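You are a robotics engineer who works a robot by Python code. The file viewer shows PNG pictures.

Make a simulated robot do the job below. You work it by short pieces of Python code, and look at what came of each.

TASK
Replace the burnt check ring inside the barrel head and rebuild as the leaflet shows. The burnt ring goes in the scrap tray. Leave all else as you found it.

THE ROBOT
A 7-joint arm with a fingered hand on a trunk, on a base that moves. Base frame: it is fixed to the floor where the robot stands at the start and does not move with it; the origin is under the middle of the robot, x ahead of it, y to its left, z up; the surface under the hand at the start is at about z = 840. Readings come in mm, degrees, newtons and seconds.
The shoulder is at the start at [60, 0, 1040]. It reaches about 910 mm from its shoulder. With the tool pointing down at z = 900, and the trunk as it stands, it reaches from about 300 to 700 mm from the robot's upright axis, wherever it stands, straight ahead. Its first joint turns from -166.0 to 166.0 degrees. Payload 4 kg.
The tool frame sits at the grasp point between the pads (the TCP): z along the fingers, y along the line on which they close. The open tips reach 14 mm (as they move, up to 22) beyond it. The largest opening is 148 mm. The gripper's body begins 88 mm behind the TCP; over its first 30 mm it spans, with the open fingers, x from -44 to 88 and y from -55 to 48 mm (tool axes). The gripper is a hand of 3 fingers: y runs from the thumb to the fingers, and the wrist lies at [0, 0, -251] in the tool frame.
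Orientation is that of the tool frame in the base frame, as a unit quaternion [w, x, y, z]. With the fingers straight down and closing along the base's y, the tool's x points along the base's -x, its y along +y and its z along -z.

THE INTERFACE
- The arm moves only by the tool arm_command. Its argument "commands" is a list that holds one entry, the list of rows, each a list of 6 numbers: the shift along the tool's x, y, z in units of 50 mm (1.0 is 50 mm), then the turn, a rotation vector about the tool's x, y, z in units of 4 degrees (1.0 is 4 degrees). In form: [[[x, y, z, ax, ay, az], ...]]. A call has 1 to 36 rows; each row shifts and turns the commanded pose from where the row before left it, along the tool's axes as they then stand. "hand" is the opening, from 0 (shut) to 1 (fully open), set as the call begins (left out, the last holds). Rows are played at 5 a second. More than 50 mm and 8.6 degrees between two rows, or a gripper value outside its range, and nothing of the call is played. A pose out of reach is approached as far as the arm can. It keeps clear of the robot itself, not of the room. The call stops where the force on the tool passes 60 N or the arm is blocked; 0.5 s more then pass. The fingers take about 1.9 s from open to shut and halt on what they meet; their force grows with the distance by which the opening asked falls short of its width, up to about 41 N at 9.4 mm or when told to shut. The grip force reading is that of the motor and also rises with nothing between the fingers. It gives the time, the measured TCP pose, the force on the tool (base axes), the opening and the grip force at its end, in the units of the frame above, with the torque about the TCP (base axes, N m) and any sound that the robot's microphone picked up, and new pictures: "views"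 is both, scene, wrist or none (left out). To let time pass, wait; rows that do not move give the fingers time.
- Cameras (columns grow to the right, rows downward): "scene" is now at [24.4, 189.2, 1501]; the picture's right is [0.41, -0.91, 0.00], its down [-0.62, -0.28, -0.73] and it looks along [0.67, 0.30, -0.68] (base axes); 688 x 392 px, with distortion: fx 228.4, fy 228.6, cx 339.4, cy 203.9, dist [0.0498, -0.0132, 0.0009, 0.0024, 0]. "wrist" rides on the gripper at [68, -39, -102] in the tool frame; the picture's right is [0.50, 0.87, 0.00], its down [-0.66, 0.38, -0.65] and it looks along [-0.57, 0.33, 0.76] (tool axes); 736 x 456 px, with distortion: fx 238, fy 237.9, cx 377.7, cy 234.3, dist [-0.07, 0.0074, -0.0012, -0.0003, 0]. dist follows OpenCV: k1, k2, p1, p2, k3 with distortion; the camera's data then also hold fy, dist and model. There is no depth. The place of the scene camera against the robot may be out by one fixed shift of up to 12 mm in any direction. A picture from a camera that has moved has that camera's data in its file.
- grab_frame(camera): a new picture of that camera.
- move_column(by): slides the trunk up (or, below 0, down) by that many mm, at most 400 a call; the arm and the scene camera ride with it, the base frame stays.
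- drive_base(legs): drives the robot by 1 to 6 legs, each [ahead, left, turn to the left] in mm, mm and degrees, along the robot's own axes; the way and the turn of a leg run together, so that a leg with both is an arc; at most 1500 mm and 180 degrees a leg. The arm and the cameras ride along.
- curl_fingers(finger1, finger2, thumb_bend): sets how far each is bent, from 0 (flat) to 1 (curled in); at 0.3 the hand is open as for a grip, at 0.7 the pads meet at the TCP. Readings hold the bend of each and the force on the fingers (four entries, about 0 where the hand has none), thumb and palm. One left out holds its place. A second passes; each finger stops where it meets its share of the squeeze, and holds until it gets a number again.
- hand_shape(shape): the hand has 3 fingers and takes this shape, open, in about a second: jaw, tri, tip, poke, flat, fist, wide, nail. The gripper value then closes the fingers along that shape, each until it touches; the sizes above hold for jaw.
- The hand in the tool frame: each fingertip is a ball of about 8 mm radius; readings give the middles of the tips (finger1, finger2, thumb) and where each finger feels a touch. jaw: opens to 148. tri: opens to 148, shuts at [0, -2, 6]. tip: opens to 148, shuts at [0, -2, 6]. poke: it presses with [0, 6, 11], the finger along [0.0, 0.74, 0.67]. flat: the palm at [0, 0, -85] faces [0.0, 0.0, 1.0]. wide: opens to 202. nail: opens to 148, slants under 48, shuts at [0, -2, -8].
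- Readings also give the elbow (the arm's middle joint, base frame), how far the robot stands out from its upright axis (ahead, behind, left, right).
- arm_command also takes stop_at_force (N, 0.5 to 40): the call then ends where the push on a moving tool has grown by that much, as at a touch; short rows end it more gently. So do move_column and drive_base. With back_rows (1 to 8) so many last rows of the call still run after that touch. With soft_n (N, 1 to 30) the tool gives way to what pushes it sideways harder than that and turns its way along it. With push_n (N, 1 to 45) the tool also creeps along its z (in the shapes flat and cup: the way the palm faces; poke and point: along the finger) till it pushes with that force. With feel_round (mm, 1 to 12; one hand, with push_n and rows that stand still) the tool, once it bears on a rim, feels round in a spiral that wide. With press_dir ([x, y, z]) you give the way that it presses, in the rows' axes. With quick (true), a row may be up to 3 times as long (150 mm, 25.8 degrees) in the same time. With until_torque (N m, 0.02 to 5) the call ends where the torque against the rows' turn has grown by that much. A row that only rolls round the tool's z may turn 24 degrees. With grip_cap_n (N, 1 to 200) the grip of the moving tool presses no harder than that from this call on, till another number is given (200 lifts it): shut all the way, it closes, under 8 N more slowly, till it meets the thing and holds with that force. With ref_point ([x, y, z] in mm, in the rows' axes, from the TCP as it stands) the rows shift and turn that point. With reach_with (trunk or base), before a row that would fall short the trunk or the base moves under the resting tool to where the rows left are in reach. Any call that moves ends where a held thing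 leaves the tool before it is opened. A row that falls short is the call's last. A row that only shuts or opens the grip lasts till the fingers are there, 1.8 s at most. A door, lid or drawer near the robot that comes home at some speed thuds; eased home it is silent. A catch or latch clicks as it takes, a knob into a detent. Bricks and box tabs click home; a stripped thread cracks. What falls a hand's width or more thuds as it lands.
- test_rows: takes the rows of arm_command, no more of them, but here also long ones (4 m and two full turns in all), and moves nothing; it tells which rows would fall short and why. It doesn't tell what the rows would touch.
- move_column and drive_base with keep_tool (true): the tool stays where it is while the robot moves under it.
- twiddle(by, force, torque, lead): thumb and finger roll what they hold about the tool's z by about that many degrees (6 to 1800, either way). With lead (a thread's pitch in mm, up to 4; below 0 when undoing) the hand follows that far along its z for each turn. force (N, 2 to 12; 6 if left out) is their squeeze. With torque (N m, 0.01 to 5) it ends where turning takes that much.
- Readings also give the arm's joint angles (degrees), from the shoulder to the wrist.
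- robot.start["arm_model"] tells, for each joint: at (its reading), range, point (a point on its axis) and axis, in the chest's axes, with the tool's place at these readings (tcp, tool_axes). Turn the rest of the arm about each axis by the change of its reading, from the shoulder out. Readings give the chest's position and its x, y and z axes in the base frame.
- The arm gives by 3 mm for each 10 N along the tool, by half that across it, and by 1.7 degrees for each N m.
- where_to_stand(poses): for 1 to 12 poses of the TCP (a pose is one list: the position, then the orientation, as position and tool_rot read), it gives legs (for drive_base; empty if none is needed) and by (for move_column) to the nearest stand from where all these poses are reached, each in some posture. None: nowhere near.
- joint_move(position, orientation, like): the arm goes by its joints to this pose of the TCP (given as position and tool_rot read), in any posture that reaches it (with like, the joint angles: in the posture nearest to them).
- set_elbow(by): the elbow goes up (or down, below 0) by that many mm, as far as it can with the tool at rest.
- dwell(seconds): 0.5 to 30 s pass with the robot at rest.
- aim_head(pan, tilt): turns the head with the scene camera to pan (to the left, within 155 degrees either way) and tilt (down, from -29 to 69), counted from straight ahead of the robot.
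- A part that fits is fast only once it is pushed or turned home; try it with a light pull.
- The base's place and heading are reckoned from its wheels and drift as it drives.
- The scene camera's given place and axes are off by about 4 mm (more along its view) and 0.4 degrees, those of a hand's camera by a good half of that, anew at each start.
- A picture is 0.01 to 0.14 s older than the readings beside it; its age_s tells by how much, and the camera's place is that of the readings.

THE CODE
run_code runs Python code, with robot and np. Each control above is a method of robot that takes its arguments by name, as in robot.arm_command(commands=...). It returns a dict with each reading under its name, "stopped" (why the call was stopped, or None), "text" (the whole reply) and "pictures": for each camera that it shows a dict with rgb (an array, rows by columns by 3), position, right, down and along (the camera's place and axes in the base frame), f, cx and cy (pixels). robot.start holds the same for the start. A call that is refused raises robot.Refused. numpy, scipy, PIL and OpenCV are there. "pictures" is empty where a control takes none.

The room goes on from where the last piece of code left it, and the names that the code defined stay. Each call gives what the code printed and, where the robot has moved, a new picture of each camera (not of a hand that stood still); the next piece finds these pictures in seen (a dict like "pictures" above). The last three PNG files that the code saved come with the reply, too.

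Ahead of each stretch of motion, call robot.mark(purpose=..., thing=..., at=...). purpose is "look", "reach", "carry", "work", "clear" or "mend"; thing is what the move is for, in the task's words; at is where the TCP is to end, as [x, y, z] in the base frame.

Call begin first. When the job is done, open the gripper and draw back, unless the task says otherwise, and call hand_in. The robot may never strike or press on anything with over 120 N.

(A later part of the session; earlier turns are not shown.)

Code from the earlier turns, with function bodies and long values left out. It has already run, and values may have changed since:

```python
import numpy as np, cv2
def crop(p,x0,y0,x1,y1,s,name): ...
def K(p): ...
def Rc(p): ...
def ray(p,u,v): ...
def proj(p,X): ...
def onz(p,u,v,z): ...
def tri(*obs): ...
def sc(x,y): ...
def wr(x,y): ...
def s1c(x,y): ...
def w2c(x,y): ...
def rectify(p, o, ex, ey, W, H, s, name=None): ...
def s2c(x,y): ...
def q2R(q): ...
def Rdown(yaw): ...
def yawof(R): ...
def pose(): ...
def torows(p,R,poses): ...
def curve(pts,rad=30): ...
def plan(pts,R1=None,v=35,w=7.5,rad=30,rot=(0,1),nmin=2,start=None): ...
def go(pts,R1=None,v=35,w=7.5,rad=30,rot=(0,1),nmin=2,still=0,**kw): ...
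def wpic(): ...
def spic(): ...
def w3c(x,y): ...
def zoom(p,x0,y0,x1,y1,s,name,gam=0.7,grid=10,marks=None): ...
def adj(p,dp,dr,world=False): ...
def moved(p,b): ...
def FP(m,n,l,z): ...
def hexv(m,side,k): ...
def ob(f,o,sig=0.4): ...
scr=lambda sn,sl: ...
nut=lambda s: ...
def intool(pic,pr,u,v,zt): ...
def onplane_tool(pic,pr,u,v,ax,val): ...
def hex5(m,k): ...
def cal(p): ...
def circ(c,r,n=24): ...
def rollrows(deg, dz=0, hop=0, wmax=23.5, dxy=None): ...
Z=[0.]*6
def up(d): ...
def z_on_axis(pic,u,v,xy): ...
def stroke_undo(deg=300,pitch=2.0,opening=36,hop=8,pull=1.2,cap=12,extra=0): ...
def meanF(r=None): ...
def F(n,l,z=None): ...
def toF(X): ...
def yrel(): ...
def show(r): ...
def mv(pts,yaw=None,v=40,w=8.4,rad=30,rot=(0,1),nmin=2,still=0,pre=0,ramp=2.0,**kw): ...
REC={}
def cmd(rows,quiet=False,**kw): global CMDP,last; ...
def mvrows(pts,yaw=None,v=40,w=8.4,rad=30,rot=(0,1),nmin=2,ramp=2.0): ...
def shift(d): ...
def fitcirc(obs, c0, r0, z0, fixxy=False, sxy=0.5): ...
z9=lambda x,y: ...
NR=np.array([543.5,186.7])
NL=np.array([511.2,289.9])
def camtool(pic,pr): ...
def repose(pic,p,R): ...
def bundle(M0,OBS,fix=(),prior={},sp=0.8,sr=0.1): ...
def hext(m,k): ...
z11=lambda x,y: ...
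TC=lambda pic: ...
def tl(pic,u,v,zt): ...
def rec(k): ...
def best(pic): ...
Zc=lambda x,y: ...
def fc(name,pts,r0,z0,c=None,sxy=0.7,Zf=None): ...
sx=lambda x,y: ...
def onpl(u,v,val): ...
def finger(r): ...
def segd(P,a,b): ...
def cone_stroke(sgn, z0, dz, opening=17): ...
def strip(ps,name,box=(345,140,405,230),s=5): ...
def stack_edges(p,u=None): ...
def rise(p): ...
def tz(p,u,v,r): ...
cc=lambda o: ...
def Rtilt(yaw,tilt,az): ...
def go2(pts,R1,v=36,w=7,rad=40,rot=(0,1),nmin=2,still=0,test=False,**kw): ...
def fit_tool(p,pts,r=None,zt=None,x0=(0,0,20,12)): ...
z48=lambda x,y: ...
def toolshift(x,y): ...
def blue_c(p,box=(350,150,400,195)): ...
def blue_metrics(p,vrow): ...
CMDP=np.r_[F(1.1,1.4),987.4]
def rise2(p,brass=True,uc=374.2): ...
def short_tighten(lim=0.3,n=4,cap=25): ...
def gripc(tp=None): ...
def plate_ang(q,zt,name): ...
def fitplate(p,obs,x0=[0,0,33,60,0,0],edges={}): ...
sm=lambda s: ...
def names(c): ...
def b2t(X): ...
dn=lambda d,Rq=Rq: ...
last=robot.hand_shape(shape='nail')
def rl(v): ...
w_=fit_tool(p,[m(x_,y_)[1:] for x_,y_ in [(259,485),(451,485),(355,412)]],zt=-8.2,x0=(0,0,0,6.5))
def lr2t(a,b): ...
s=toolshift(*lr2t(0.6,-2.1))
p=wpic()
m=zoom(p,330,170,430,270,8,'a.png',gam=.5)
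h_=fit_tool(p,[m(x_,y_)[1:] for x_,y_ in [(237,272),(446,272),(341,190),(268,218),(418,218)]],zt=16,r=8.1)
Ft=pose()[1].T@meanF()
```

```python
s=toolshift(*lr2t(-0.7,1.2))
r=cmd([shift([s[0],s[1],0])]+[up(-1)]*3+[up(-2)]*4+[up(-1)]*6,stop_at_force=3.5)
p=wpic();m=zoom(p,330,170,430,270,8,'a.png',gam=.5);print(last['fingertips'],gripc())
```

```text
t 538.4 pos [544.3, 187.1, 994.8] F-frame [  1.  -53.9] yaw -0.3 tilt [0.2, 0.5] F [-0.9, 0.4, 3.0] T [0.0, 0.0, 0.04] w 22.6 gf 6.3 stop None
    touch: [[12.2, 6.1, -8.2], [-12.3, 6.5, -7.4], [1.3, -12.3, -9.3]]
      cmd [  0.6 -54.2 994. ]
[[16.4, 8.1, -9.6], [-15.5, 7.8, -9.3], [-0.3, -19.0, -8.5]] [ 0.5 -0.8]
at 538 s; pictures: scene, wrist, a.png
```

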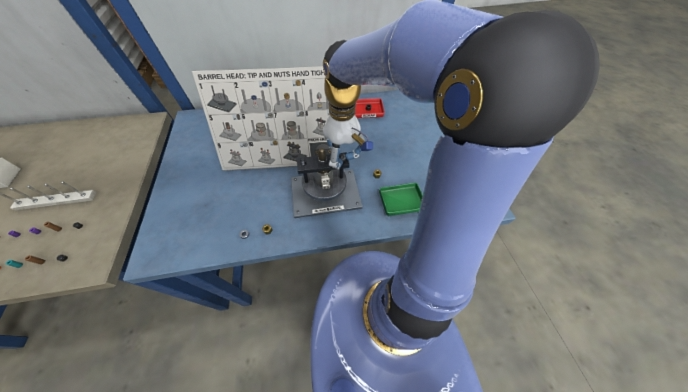

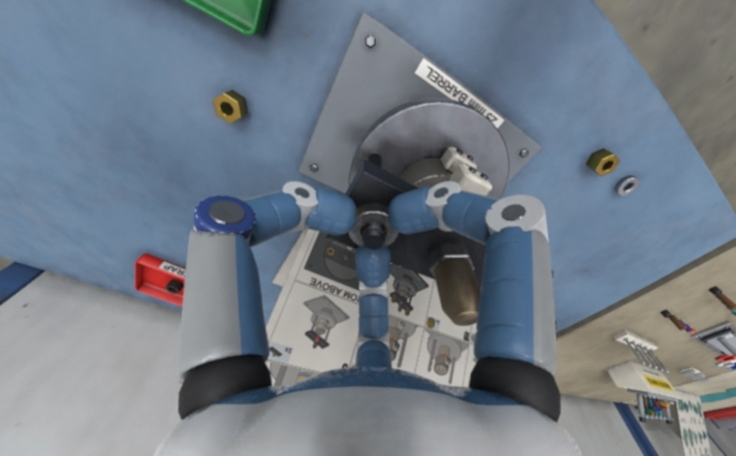

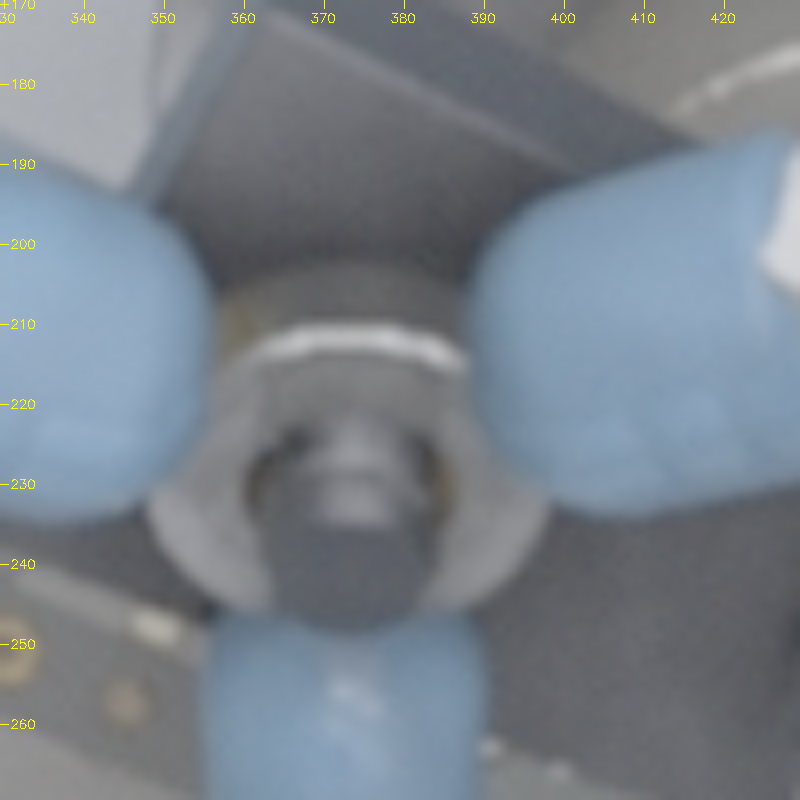

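```python
robot.mark(purpose='clear',thing='right washer',at=[float(v) for v in np.r_[NR,1040]])
r=cmd([up(1),Z],hand=36/148,quiet=True);rec('washR_set')
robot.mark(purpose='reach',thing='left washer',at=[float(v) for v in F(-110.6,261.6,840)])
c=toF(CMDP)
r=mv([F(c[0],c[1],1062),F(-60,110,1062),F(-110.6,261.6,950),F(-110.6,261.6,868)],yaw=60,v=36,rad=22,rot=(0.15,0.85),still=1)
p=wpic();m=zoom(p,320,140,440,250,7,'a.png');print(last['fingertips'])
```

```text
t 543.3 pos [342.2, 453.8, 865.4] F-frame [-112.7  260.8] yaw 60.2 tilt [0.1, -0.2] F [-0.8, -0.1, -0.4] T [0.0, -0.03, -0.01] w 37.2 gf 0.0 stop None
      cmd [-111.1  261.4  867.4]
[[22.8, 12.6, -8.6], [-22.9, 13.3, -7.9], [-0.2, -26.1, -7.9]]
at 543 s; pictures: scene, wrist, a.png
```

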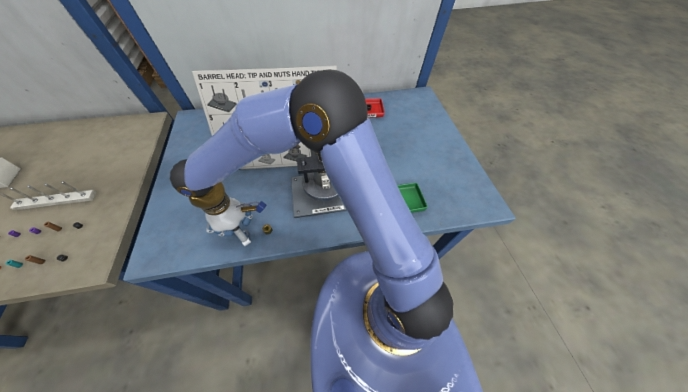

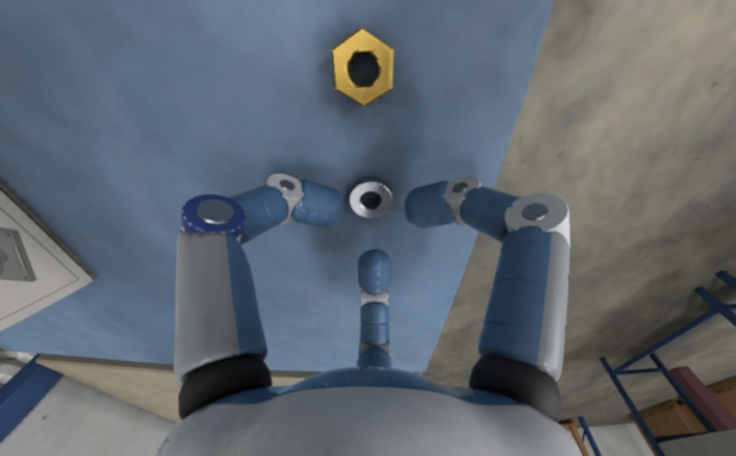

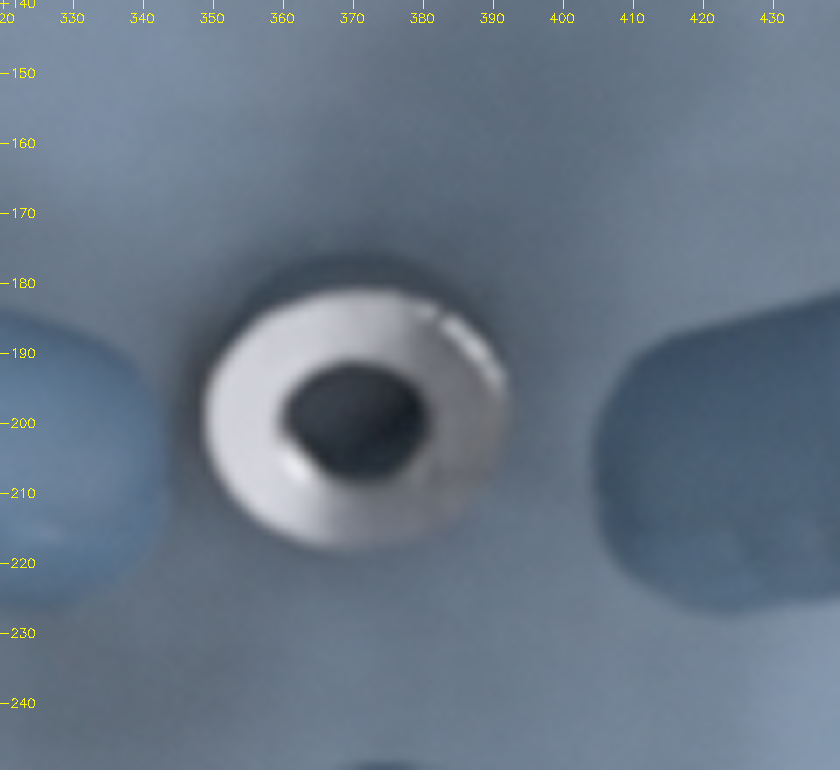

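```python
pts=[m(x_,y_)[1:] for x_,y_ in [(203,418),(510,418),(356,288),(356,552)]]
f1=fit_tool(p,pts,zt=866.8-847.2);print(f1,fit_tool(p,pts,r=13.5))
off=f1[0][:2]-np.array([0,-0.5]);assert np.linalg.norm(off)<4.5
t=CMDP[:2]+toolshift(*off)
r=mv([np.r_[t,854],np.r_[t,843.5]],yaw=60,v=12,rad=5,quiet=True)
r=cmd([up(-1.1)]*4,stop_at_force=2.5)
r=cmd([Z],hand=0,grip_cap_n=6)
print(gripc(),last['fingertips']);zg=(CMDP[2]+last['position'][2])/2
assert 19<last['width']<27
robot.mark(purpose='carry',thing='left washer',at=[float(v) for v in np.r_[NL,996]])
c=toF(CMDP)
r=cmd([up(3),up(8)],quiet=True)
r=mv([F(c[0],c[1],930),F(-30,115,1045),F(0,54.1,1045),F(0,54.1,1017)],yaw=60,v=32,rad=25,still=1)
p=wpic();m=zoom(p,330,170,430,270,8,'a.png',gam=.5);print(last['fingertips'],gripc())
```

```text
(array([-0.4, -3.4, 19.6, 13.5]), 0.09) (array([-0.1, -3.5, 19.2, 13.5]), 0.09)
t 545.6 pos [345.7, 454.7, 839.8] F-frame [-109.1  260.6] yaw 60.2 tilt [0.1, -0.2] F [-0.5, 0.1, 1.5] T [0.04, 0.04, 0.03] w 37.2 gf 0.1 stop None
    touch: [[18.5, 12.9, 0.0], [-18.5, 11.1, 0.7], [-0.4, -24.9, -0.8]]
      cmd [-108.7  260.4  839.4]
t 546.3 pos [346.0, 454.7, 839.7] F-frame [-108.8  260.5] yaw 60.2 tilt [0.1, -0.2] F [-0.53, -0.17, 1.27] T [0.01, -0.04, -0.03] w 24.9 gf 0.1 stop None
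    touch: [[11.7, 8.2, -5.4], [-9.9, 8.4, -4.8], [-0.7, -15.7, -3.1]]
      cmd [-108.7  260.4  839.5]
[ 0.2 -1.1] [[16.0, 9.9, -8.4], [-16.7, 8.0, -8.1], [-0.3, -20.3, -8.4]]
t 550.4 pos [508.7, 288.9, 1015.2] F-frame [-2.8 53.9] yaw 59.9 tilt [0.1, 0.1] F [-0.6, 0.0, 0.3] T [-0.01, 0.03, -0.03] w 21.4 gf 6.2 stop None
    touch: [[12.0, 4.3, -8.0], [-9.3, 4.7, -8.7], [1.5, -14.0, -8.5]]
      cmd [  -0.7   54.  1016.5]
[[16.0, 8.3, -8.6], [-15.5, 8.3, -8.7], [0.3, -18.5, -8.4]] [ 0.3 -0.5]
at 550 s; pictures: scene, wrist, a.png
```

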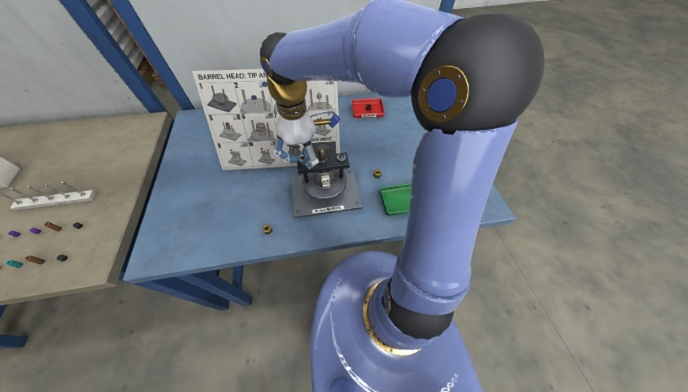

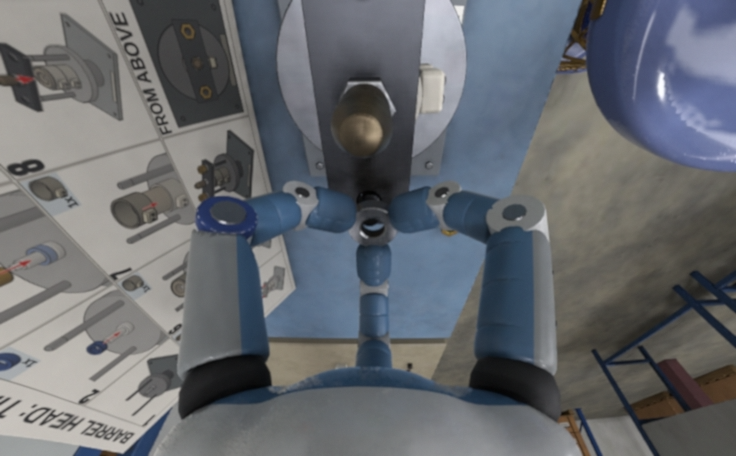

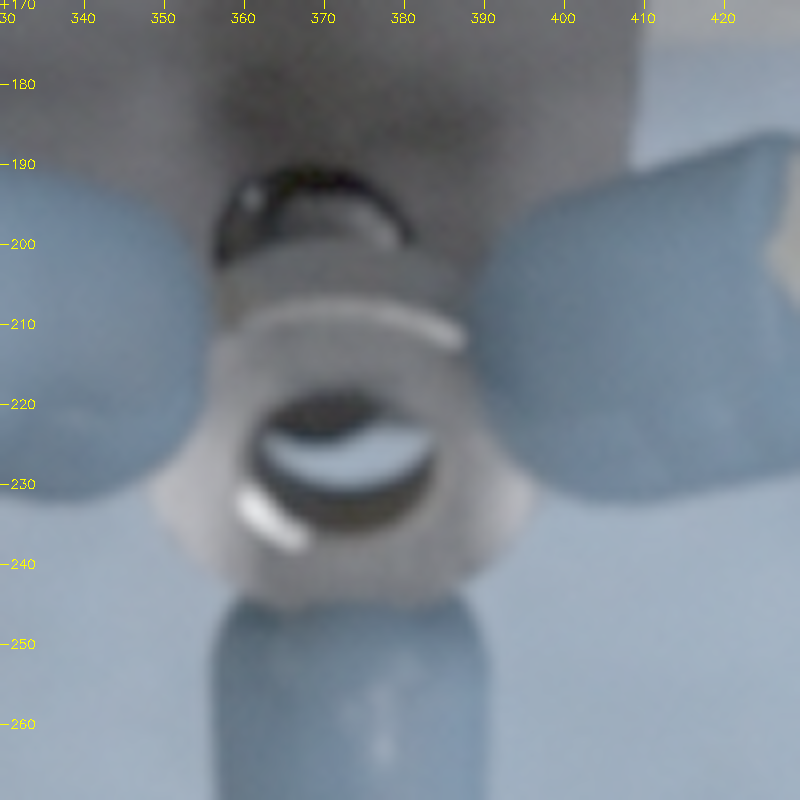

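```python
print('washer',rl(tl(p,*m(344,464)[1:],-7.6)))
print('stud far edge',rl(tl(p,*m(318,442)[1:],7.0)),'stud near foot',rl(tl(p,*m(325,193)[1:],21)))
h_=fit_tool(p,[m(x_,y_)[1:] for x_,y_ in [(215,260),(415,245),(315,166),(240,197),(392,197)]],zt=21,r=8.1);print('plate hole',h_,rl(h_[0]))
print('washer bottom far edge',rl(tl(p,*m(345,492)[1:],-0.4)))
```

```text
washer [-1.4  2.3]
stud far edge [-3.7 -7.5] stud near foot [-3.2  5.5]
plate hole (array([-2.4, -3.3, 21. ,  8.1]), 0.2) [-4.  -0.4]
washer bottom far edge [-1.5 -6.2]
at 550 s; pictures: none, as the robot has not moved
```

```python
s=toolshift(*lr2t(-1.9,-1.8))
r=cmd([shift([s[0]*.6,s[1]*.6,-1.5]),shift([s[0]*.4,s[1]*.4,-1.5])]+[up(-1.25)]*5+[up(-2)]*4+[up(-1)]*5,stop_at_force=3.2)
p=wpic();m=zoom(p,330,170,430,270,8,'a.png',gam=.5);print(last['fingertips'],gripc())
```

```text
t 554.3 pos [512.3, 291.0, 994.4] F-frame [ 1.3 54.8] yaw 59.9 tilt [0.3, 0.1] F [-1.0, 1.8, 2.1] T [0.02, -0.05, 0.0] w 21.3 gf 5.8 stop stopped in row 16: the force on the tool changed by as much as was asked; the commanded pose now lies on the row's line, as far along as the tool got
    touch: [[11.5, 5.3, -7.9], [-9.8, 6.2, -6.8], [1.1, -12.9, -7.7]]
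    stopped in row 16: the force on the tool changed by as much as was asked; the commanded pose now lies on the row's line, as far along as the tool got
      cmd [  1.2  55.8 994.4]
[[16.1, 9.0, -8.6], [-14.1, 8.2, -8.1], [-0.2, -19.0, -9.5]] [ 1.3 -1.1]
at 554 s; pictures: scene, wrist, a.png
```

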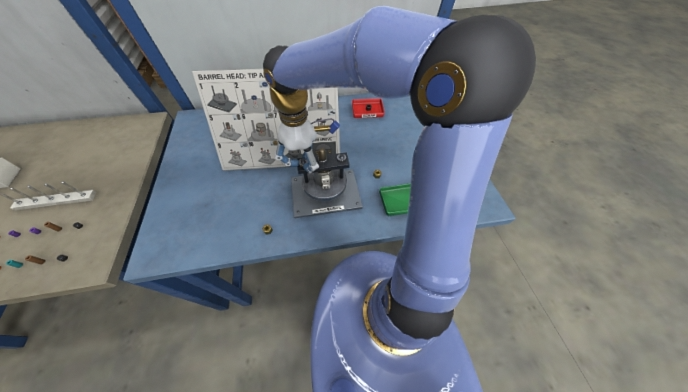

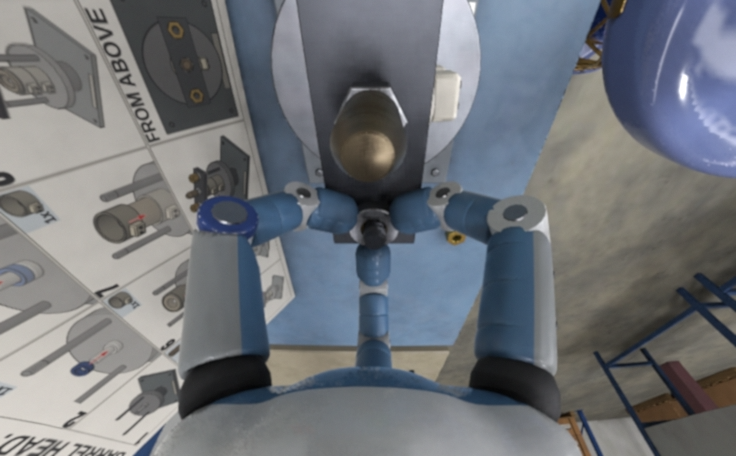

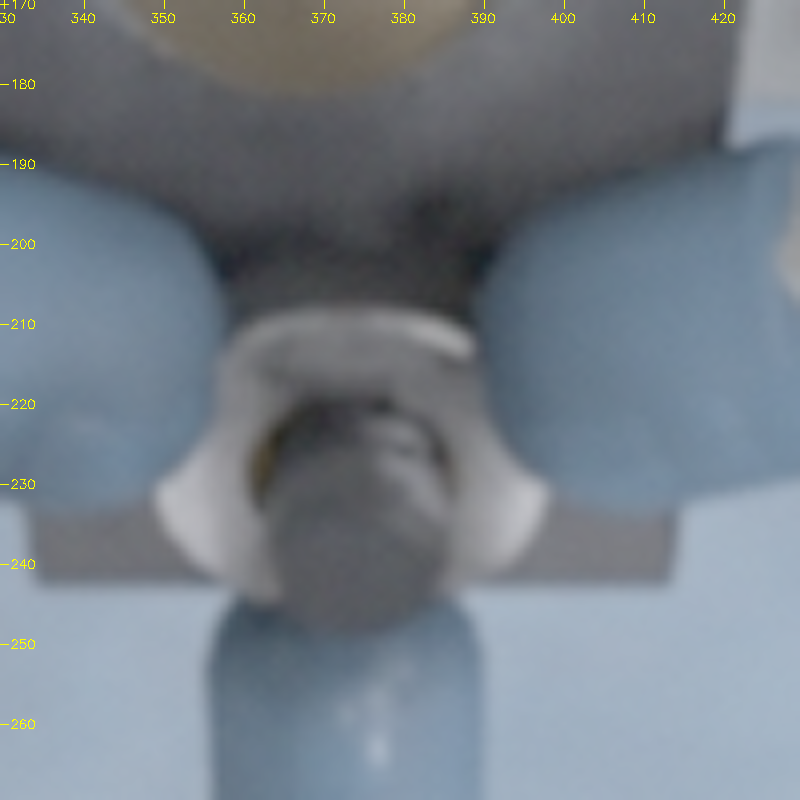

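```python
for k in ('nutL_park','nutL_free','nutR_park'): print(k,toF(REC[k]['p']),REC[k]['yaw'],REC[k].get('w'),gripc(REC[k]['tips']))
robot.mark(purpose='clear',thing='left washer',at=[float(v) for v in np.r_[NL,1040]])
r=cmd([up(1),Z],hand=36/148,quiet=True);rec('washL_set')
robot.mark(purpose='reach',thing='left nut',at=[float(v) for v in F(-110,190.5,854.6)])
c=toF(CMDP)
r=mv([F(c[0],c[1],1045),F(-60,135,1035),F(-110,190.5,975),F(-110,190.5,925)],yaw=92,v=32,rad=20,rot=(0.2,0.95))
last=robot.hand_shape(shape='tip')
r=mv([F(-110,190.5,888)],yaw=92,v=10,hand=40/148,still=2)
p=wpic();m=zoom(p,320,140,440,250,7,'a.png');print(last['fingertips'],last['joint angles'])
```

```text
nutL_park [-109.3  191.   854.6] 32.49840104953786 20.9 [-0.5 -0.5]
nutL_free [  -0.2   53.8 1021.9] 91.6646042746057 20.4 [ 0.6 -0.3]
nutR_park [  46.1 -191.5  854.6] -37.11017782457694 21.7 [0.8 0.6]
t 557.9 pos [364.2, 385.5, 926.0] F-frame [-112.   189.1] yaw 92.1 tilt [0.0, -0.0] F [0.1, -0.1, 0.1] T [0.01, 0.02, 0.03] w 35.5 gf 0.1 stop None
      cmd [-110.5  190.1  925.2]
t 561.0 pos [364.8, 388.3, 889.7] F-frame [-110.6  191.6] yaw 91.9 tilt [0.0, -0.0] F [-0.02, -0.08, 0.11] T [-0.02, -0.01, 0.01] w 47.6 gf 0.1 stop None
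      cmd [-110.1  190.8  888.4]
[[24.0, 14.0, 6.0], [-24.1, 13.7, 5.9], [-0.2, -34.9, 5.6]] [-8.8, 30.4, 48.1, 111.6, -29.0, 50.8, -109.5]
at 561 s; pictures: scene, wrist, a.png
```

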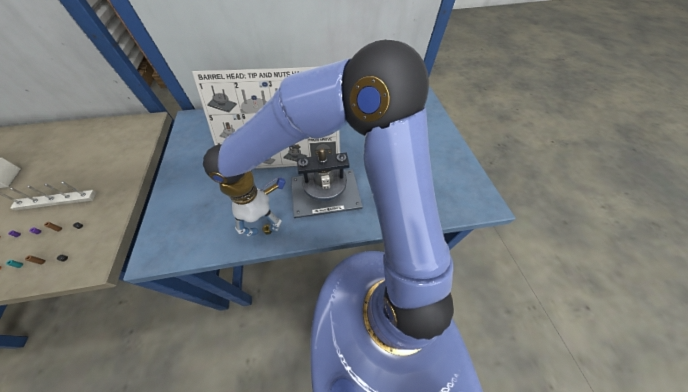

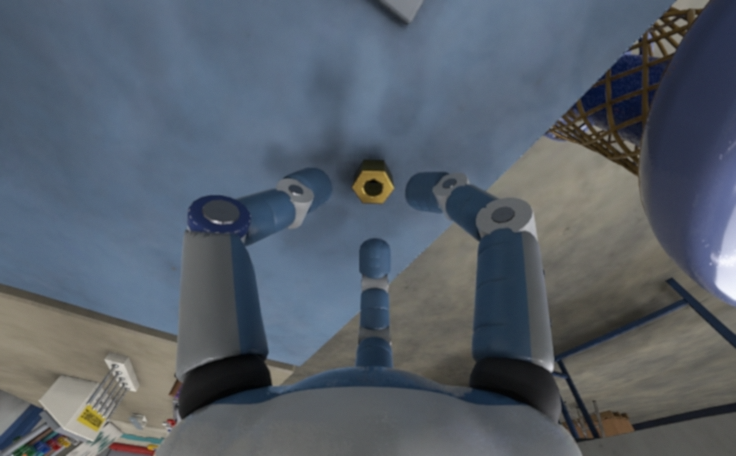

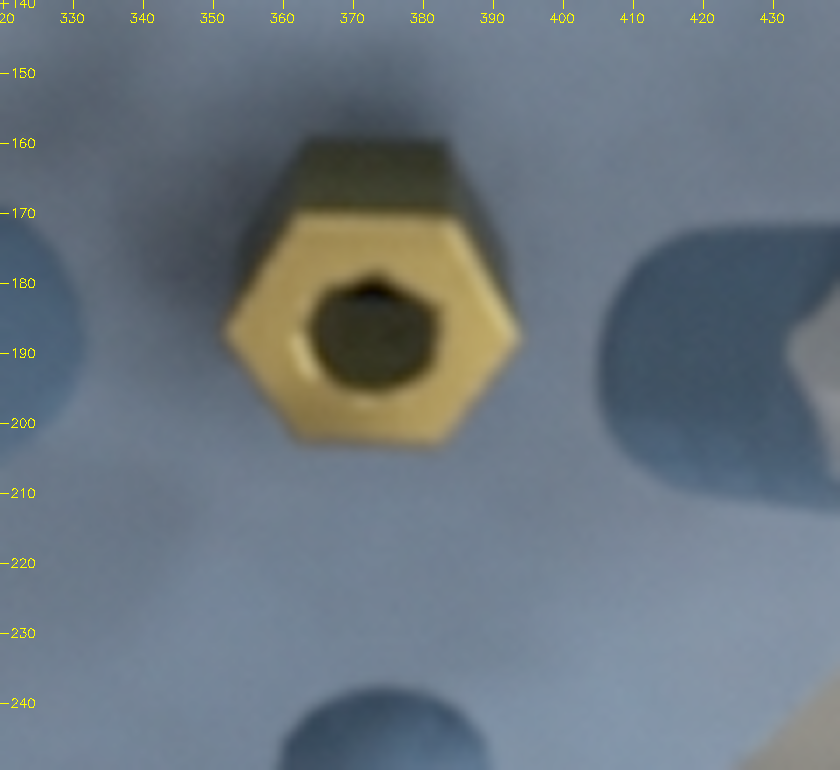

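```python
def hexfit(p,m,V,zt):
    X=np.array([tl(p,*m(a,b)[1:],zt)[:2] for a,b in V]);c=X.mean(0);d=X-c
    return c,np.linalg.norm(d,axis=1).mean(),np.degrees(np.angle(np.exp(6j*np.arctan2(d[:,1],d[:,0])).sum()))/6
c_,r_h,a_h=hexfit(p,m,[(222,330),(523,338),(297,211),(455,215),(297,445),(443,449)],889-859);print(c_,r_h,a_h)
assert np.linalg.norm(c_)<4.5
t=CMDP[:2]+toolshift(*c_)
r=mv([np.r_[t,870],np.r_[t,854.6]],yaw=92-a_h,v=12,rad=5,quiet=True,hand=38/148)
r=cmd([Z],hand=0,grip_cap_n=12)
print(gripc(),last['fingertips']);rec('nutL_grip2')
assert 18<last['width']<26
robot.mark(purpose='carry',thing='left nut',at=[float(v) for v in np.r_[NL,1022]])
c=toF(CMDP)
r=cmd([up(3),up(8)],quiet=True)
r=mv([F(c[0],c[1],945),F(-35,100,1055),F(0.5,54.5,1055),F(0.5,54.5,1031)],yaw=91,v=32,rad=20,still=1)
p=wpic();m=zoom(p,330,160,430,270,8,'a.png',gam=.5);print(last['fingertips'],gripc(),last['joint angles'])
m2=zoom(REC['nutL_free']['pic'],330,160,430,270,8,'b.png',gam=.5)
```

```text
[ 3.1 -3.9] 13.87485535882609 1.845231754556815
Traceback (most recent call last):
  File "code138", line 5, in <module>
    assert np.linalg.norm(c_)<4.5
           ^^^^^^^^^^^^^^^^^^^^^^
AssertionError
at 561 s; pictures: none, as the robot has not moved
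```

```python
a=tl(p,*m(304,139)[1:],49.3);b=tl(p,*m(448,143)[1:],49.3);print(rl(a),rl(b),np.linalg.norm(a-b),rl(c_))
for zt in (30,32,34): 
    o=hexfit(p,m,[(222,330),(523,338),(297,211),(455,215),(297,445),(443,449)],zt);print(zt,rl(o[0]),o[1]*.866)
m2=zoom(REC['nutL_park']['pic'],330,160,430,270,8,'b.png',gam=.5)
```

```text
[-8.6 15.1] [ 5.3 14.7] 13.875028617814664 [-1.8  4.7]
30 [-1.8  4.7] 12.015624740743394
32 [-1.8  3.5] 12.194694603527411
34 [-1.9  2.4] 12.373764466311421
at 561 s; pictures: b.png
```

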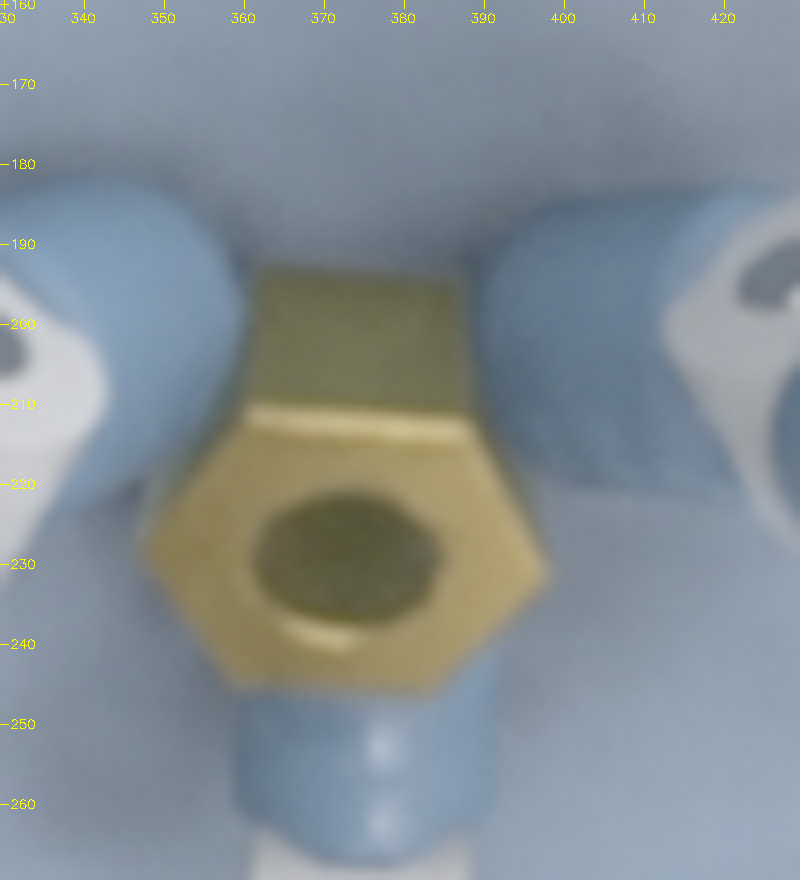

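```python
t=CMDP[:2]+toolshift(*lr2t(-1.5,3.0))
r=mv([np.r_[t,870],np.r_[t,854.6]],yaw=91,v=12,rad=5,quiet=True,hand=38/148)
r=cmd([Z],hand=0,grip_cap_n=12)
print(gripc(),last['fingertips']);rec('nutL_grip2')
assert 18<last['width']<26
robot.mark(purpose='carry',thing='left nut',at=[float(v) for v in np.r_[NL,1022]])
c=toF(CMDP)
r=cmd([up(3),up(8)],quiet=True)
r=mv([F(c[0],c[1],945),F(-35,100,1055),F(0.5,54.5,1055),F(0.5,54.5,1031)],yaw=91,v=32,rad=20,still=1)
p=wpic();m=zoom(p,330,160,430,270,8,'a.png',gam=.5);print(last['fingertips'],gripc(),last['joint angles'])
m2=zoom(REC['nutL_free']['pic'],330,160,430,270,8,'b.png',gam=.5)
```

```text
t 564.0 pos [369.1, 385.5, 857.4] F-frame [-107.3  187.6] yaw 91.5 tilt [-0.2, -0.0] F [-0.03, -0.2, 0.32] T [-0.01, 0.02, 0.01] w 20.6 gf 12.0 stop None
    touch: [[10.1, 5.0, 5.3], [-11.1, 5.8, 5.8], [0.0, -12.3, 5.3]]
      cmd [-107.4  188.4  855.8]
[-1.1  0.7] [[15.2, 8.3, 4.8], [-16.8, 9.4, 5.7], [0.0, -17.3, 5.1]]
t 567.4 pos [509.1, 291.2, 1032.1] F-frame [-1.7 55.9] yaw 91.1 tilt [-0.1, 0.1] F [0.4, 0.8, -0.7] T [0.02, 0.02, 0.0] w 21.6 gf 12.5 stop None
    touch: [[10.3, 5.2, 5.9], [-11.2, 6.8, 5.6], [0.0, -10.7, 5.8]]
      cmd [  -0.    54.9 1031.3]
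[[15.4, 8.1, 5.9], [-15.0, 7.9, 6.0], [0.0, -17.3, 5.1]] [ 0.3 -0.1] [18.3, 19.7, 52.5, 97.1, -16.3, 71.4, -142.7]
at 567 s; pictures: scene, wrist, a.png, b.png
```

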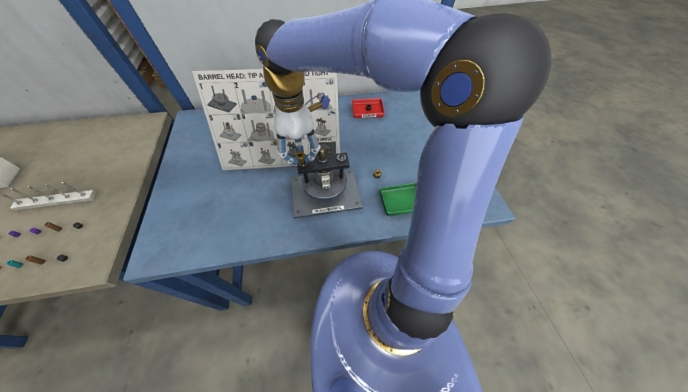

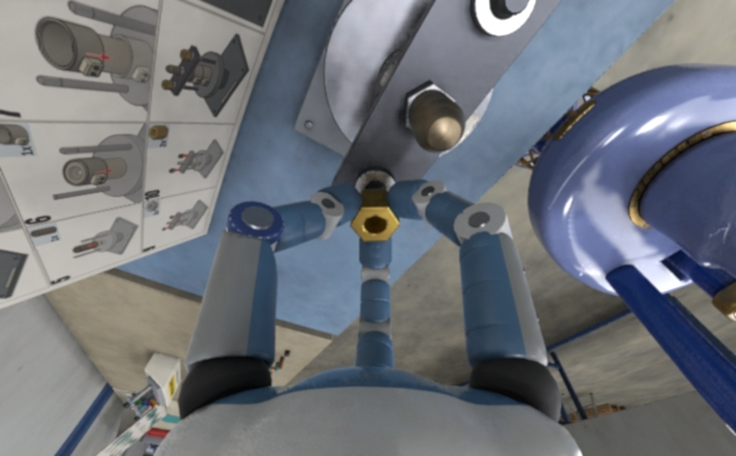

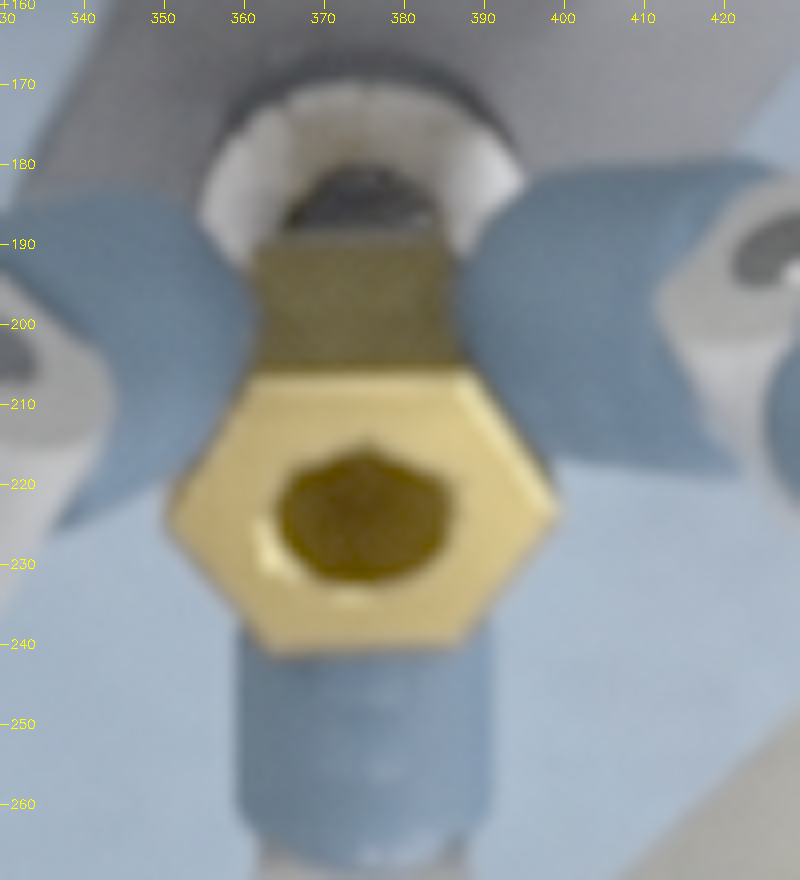

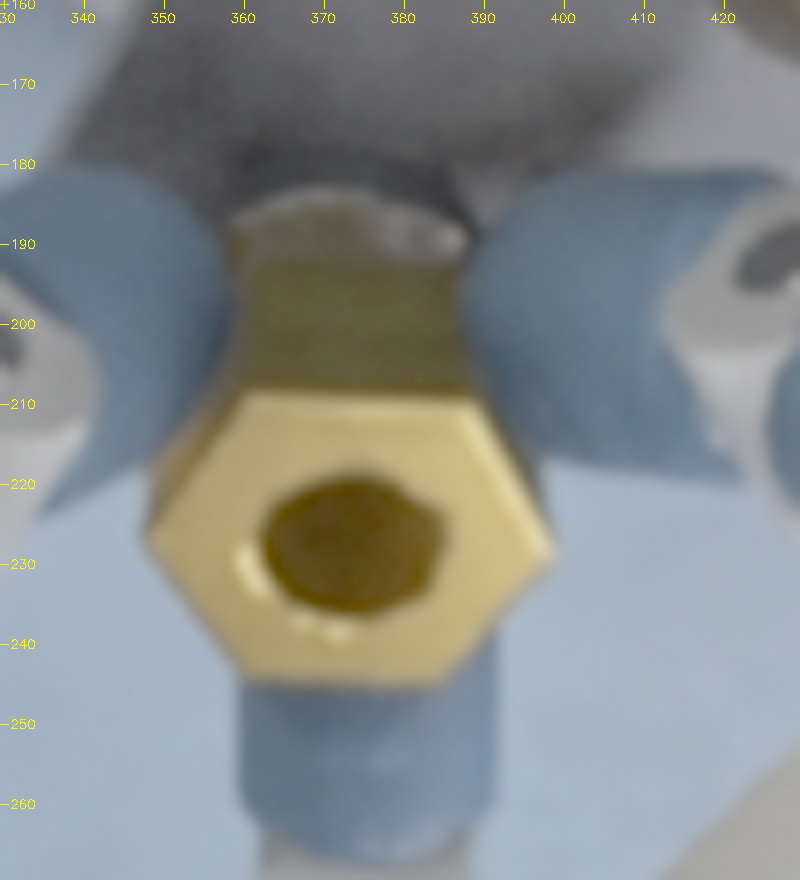

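```python
V=[(163,518),(562,510),(250,372),(472,370),(272,658),(457,650)]
for zt in (-3.5,-2.5,-1.5,-0.5):
    o=hexfit(p,m,V,zt);print('nut top',zt,rl(o[0]),round(o[1]*.866,2),round(o[2],1))
for zt in (15.5,16.5,17.5):
    a=tl(p,*m(255,243)[1:],zt);b=tl(p,*m(447,240)[1:],zt);print('nut bottom edge',zt,rl((a+b)/2),np.linalg.norm(a-b))
w_=fit_tool(p,[m(x_,y_)[1:] for x_,y_ in [(200,205),(527,190),(362,78),(250,122),(480,120)]],zt=29.4);print('washer',w_,rl(w_[0]))
w_=fit_tool(p,[m(x_,y_)[1:] for x_,y_ in [(200,205),(527,190),(362,78),(250,122),(480,120)]],zt=29.4,r=13.5);print('washer',w_,rl(w_[0]))
print(last['text'])
m6=zoom(p,350,160,400,200,16,'a.png',gam=0.5)
```

```text
nut top -3.5 [-0.2  1.2] 11.96 -0.9
nut top -2.5 [-0.2  0.4] 12.08 -0.9
nut top -1.5 [-0.2 -0.4] 12.2 -0.9
nut top -0.5 [-0.3 -1.2] 12.32 -0.9
nut bottom edge 15.5 [-1.1 11.4] 13.771209617734376
nut bottom edge 16.5 [-1.2 10.9] 13.886256920505756
nut bottom edge 17.5 [-1.2 10.3] 14.001304223277133
washer (array([ 3.4, -2.2, 29.4, 13.3]), 0.08) [-0.2  4. ]
washer (array([ 3.1, -2. , 29.4, 13.5]), 0.13) [-0.2  3.7]
time_s: 567.4
position: [509.1, 291.2, 1032.1]
tool_rot: [0.0, 0.811, -0.585, -0.001]
wrist_force: [0.4, 0.8, -0.7]
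torque: [0.02, 0.02, 0.0]
width: 21.6
gripper_force: 12.5
shape: tip
bend: [0.65, 0.65, 0.64]
finger forces: [10.7, 10.5, 0.0, 0.0, 9.5, 0.0]
fingertips: [[15.4, 8.1, 5.9], [-15.0, 7.9, 6.0], [0.0, -17.3, 5.1]]
touch: [[10.3, 5.2, 5.9], [-11.2, 6.8, 5.6], [0.0, -10.7, 5.8]]
joint angles: [18.3, 19.7, 52.5, 97.1, -16.3, 71.4, -142.7]
elbow: [319.2, 33.4, 1351.8]
joints allow a turn about the tool's z of: [330.0, -70.0]
trunk travel left (down, up): [-478.0, 112.0]
robot x, y, heading: [129.9, -15.8, 17.9]
stands out: [517.0, 342.0, 326.0, 292.0]
chest position: [129.5, -10.2, 1043.4]
chest axes: [[0.9519, 0.3063, -0.0001], [-0.3063, 0.9519, -0.0001], [0.0, 0.0001, 1.0]]
head pan, tilt: [-10.0, 58.0]
at 567 s; pictures: a.png
```

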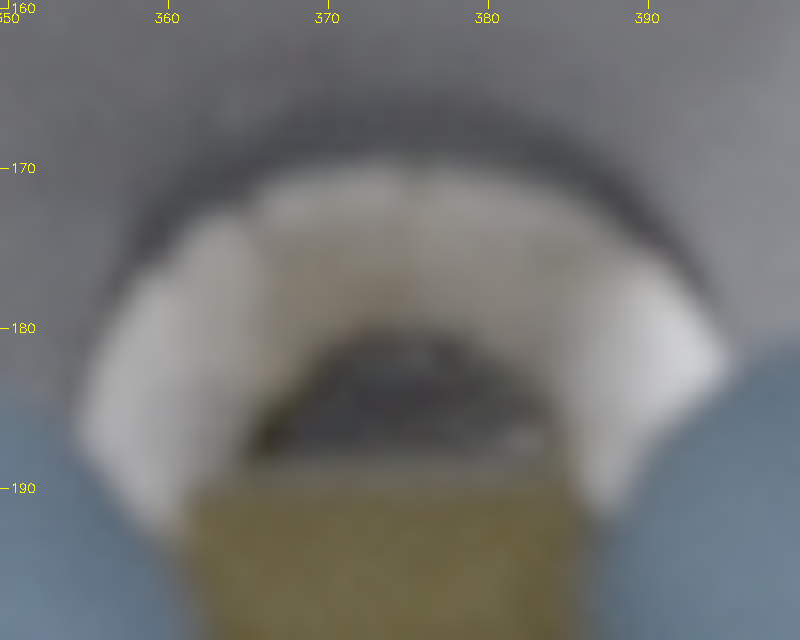

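```python
q=REC['nutL_free']['pic']
V2=[(143,537),(555,553),(247,390),(478,398),(250,683),(443,687)]
for zt in (-6,-5,-4,-3):
    o=hexfit(q,m2,V2,zt);print('nut top',zt,rl(o[0]),round(o[1]*.866,2),round(o[2],1))
print('washer near edge',rl(tl(q,*m2(345,187)[1:],19.6)))
for zt in (13,14,15):
    a=tl(q,*m2(250,265)[1:],zt);b=tl(q,*m2(462,268)[1:],zt);print('nut bottom edge',zt,rl((a+b)/2),np.linalg.norm(a-b))
```

```text
nut top -6 [-0.9  0.7] 12.27 2.8
nut top -5 [-0.9 -0.1] 12.4 2.8
nut top -4 [-0.9 -1. ] 12.52 2.8
nut top -3 [-0.9 -1.8] 12.65 2.8
washer near edge [-1.6 13.6]
nut bottom edge 13 [-0.8 10.9] 15.026519832422927
nut bottom edge 14 [-0.8 10.3] 15.154732007540169
nut bottom edge 15 [-0.8  9.7] 15.28294418265741
at 567 s; pictures: none, as the robot has not moved
```

```python
s=toolshift(*lr2t(0.6,3.9))
r=cmd([shift([s[0]*.6,s[1]*.6,-1]),shift([s[0]*.4,s[1]*.4,-1.5])]+[up(-1)]*8,stop_at_force=3)
p=wpic();m=zoom(p,330,160,430,270,8,'a.png',gam=.5);print(last['fingertips'],gripc())
```

```text
t 568.7 pos [512.4, 286.7, 1028.8] F-frame [ 0.1 50.7] yaw 91.1 tilt [-0.0, 0.2] F [-1.2, 1.8, 0.6] T [0.08, 0.02, 0.0] w 21.0 gf 11.8 stop stopped in row 4: the force on the tool changed by as much as was asked; the commanded pose now lies on the row's line, as far along as the tool got
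    touch: [[9.8, 4.7, 5.3], [-11.6, 5.5, 5.0], [-0.2, -12.5, 4.8]]
    stopped in row 4: the force on the tool changed by as much as was asked; the commanded pose now lies on the row's line, as far along as the tool got
      cmd [   1.5   51.2 1028.8]
[[15.4, 8.1, 5.9], [-16.5, 8.8, 5.1], [0.0, -17.3, 5.1]] [-0.7  0.5]
at 569 s; pictures: scene, wrist, a.png
```

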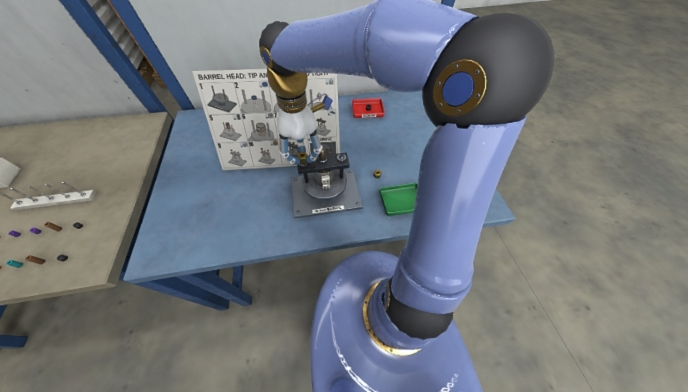

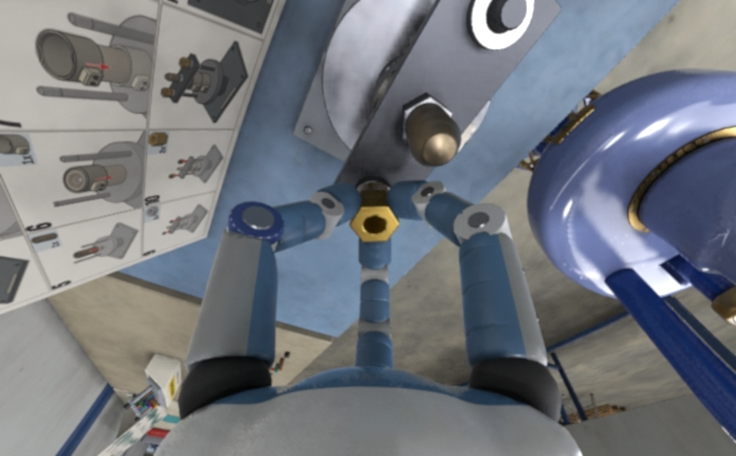

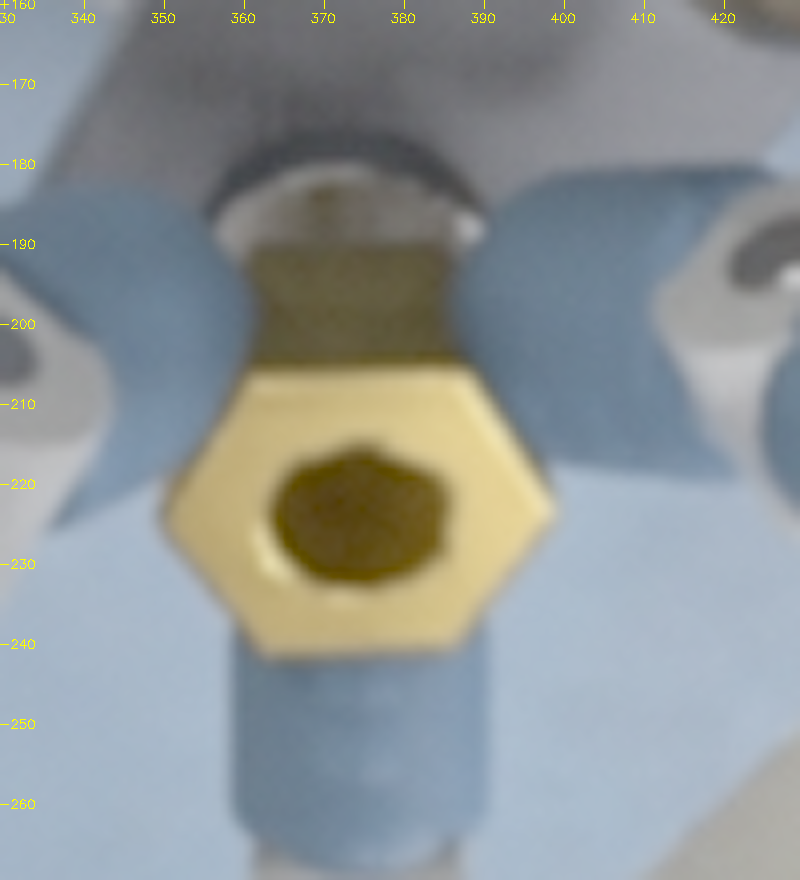

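```python
print('washer near edge',rl(tl(p,*m(345,161)[1:],26.5)))
w_=fit_tool(p,[m(x_,y_)[1:] for x_,y_ in [(218,228),(482,228),(345,161),(270,183),(425,183)]],zt=26.5,r=13.5);print('washer',w_,rl(w_[0]))
V=[(158,517),(558,509),(247,371),(468,367),(265,660),(455,650)]
o=hexfit(p,m,V,-2.5);print('nut top',rl(o[0]))
a=tl(p,*m(250,244)[1:],16.5);b=tl(p,*m(447,243)[1:],16.5);print('nut bottom edge',rl((a+b)/2))
Ft=pose()[1].T@meanF();print('force right,toward',rl(Ft),Ft)
```

```text
washer near edge [-1.7 12. ]
washer (array([-2.4, -0.3, 26.5, 13.5]), 0.31) [-1.5 -2. ]
nut top [-0.5  0.4]
nut bottom edge [-1.3 10.7]
force right,toward [-0.6 -2.1] [-2.1  0.6 -0.6]
at 569 s; pictures: none, as the robot has not moved
```

```python
s=toolshift(*lr2t(-0.7,-1.6))
r=cmd([shift([s[0],s[1],0])]+[up(-1)]*7,stop_at_force=4)
p=wpic();m=zoom(p,330,160,430,270,8,'a.png',gam=.5);print(last['fingertips'],gripc())
Ft=pose()[1].T@meanF();print('force right,toward',rl(Ft),Ft)
```

```text
t 571.0 pos [512.1, 288.8, 1025.3] F-frame [ 0.5 52.8] yaw 91.1 tilt [0.1, 0.1] F [-0.4, 2.0, 1.1] T [0.0, -0.01, 0.04] w 20.8 gf 12.1 stop stopped in row 8: the force on the tool changed by as much as was asked; the commanded pose now lies on the row's line, as far along as the tool got
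    touch: [[10.2, 5.2, 6.4], [-11.4, 5.7, 4.8], [0.2, -12.5, 4.3]]
    stopped in row 8: the force on the tool changed by as much as was asked; the commanded pose now lies on the row's line, as far along as the tool got
      cmd [   1.2   53.  1025.3]
[[13.8, 8.4, 5.6], [-16.5, 8.8, 5.1], [0.0, -17.3, 5.1]] [-1.5  0. ]
force right,toward [-1.2 -1.6] [-2.  -0.3 -1.1]
at 571 s; pictures: scene, wrist, a.png
```

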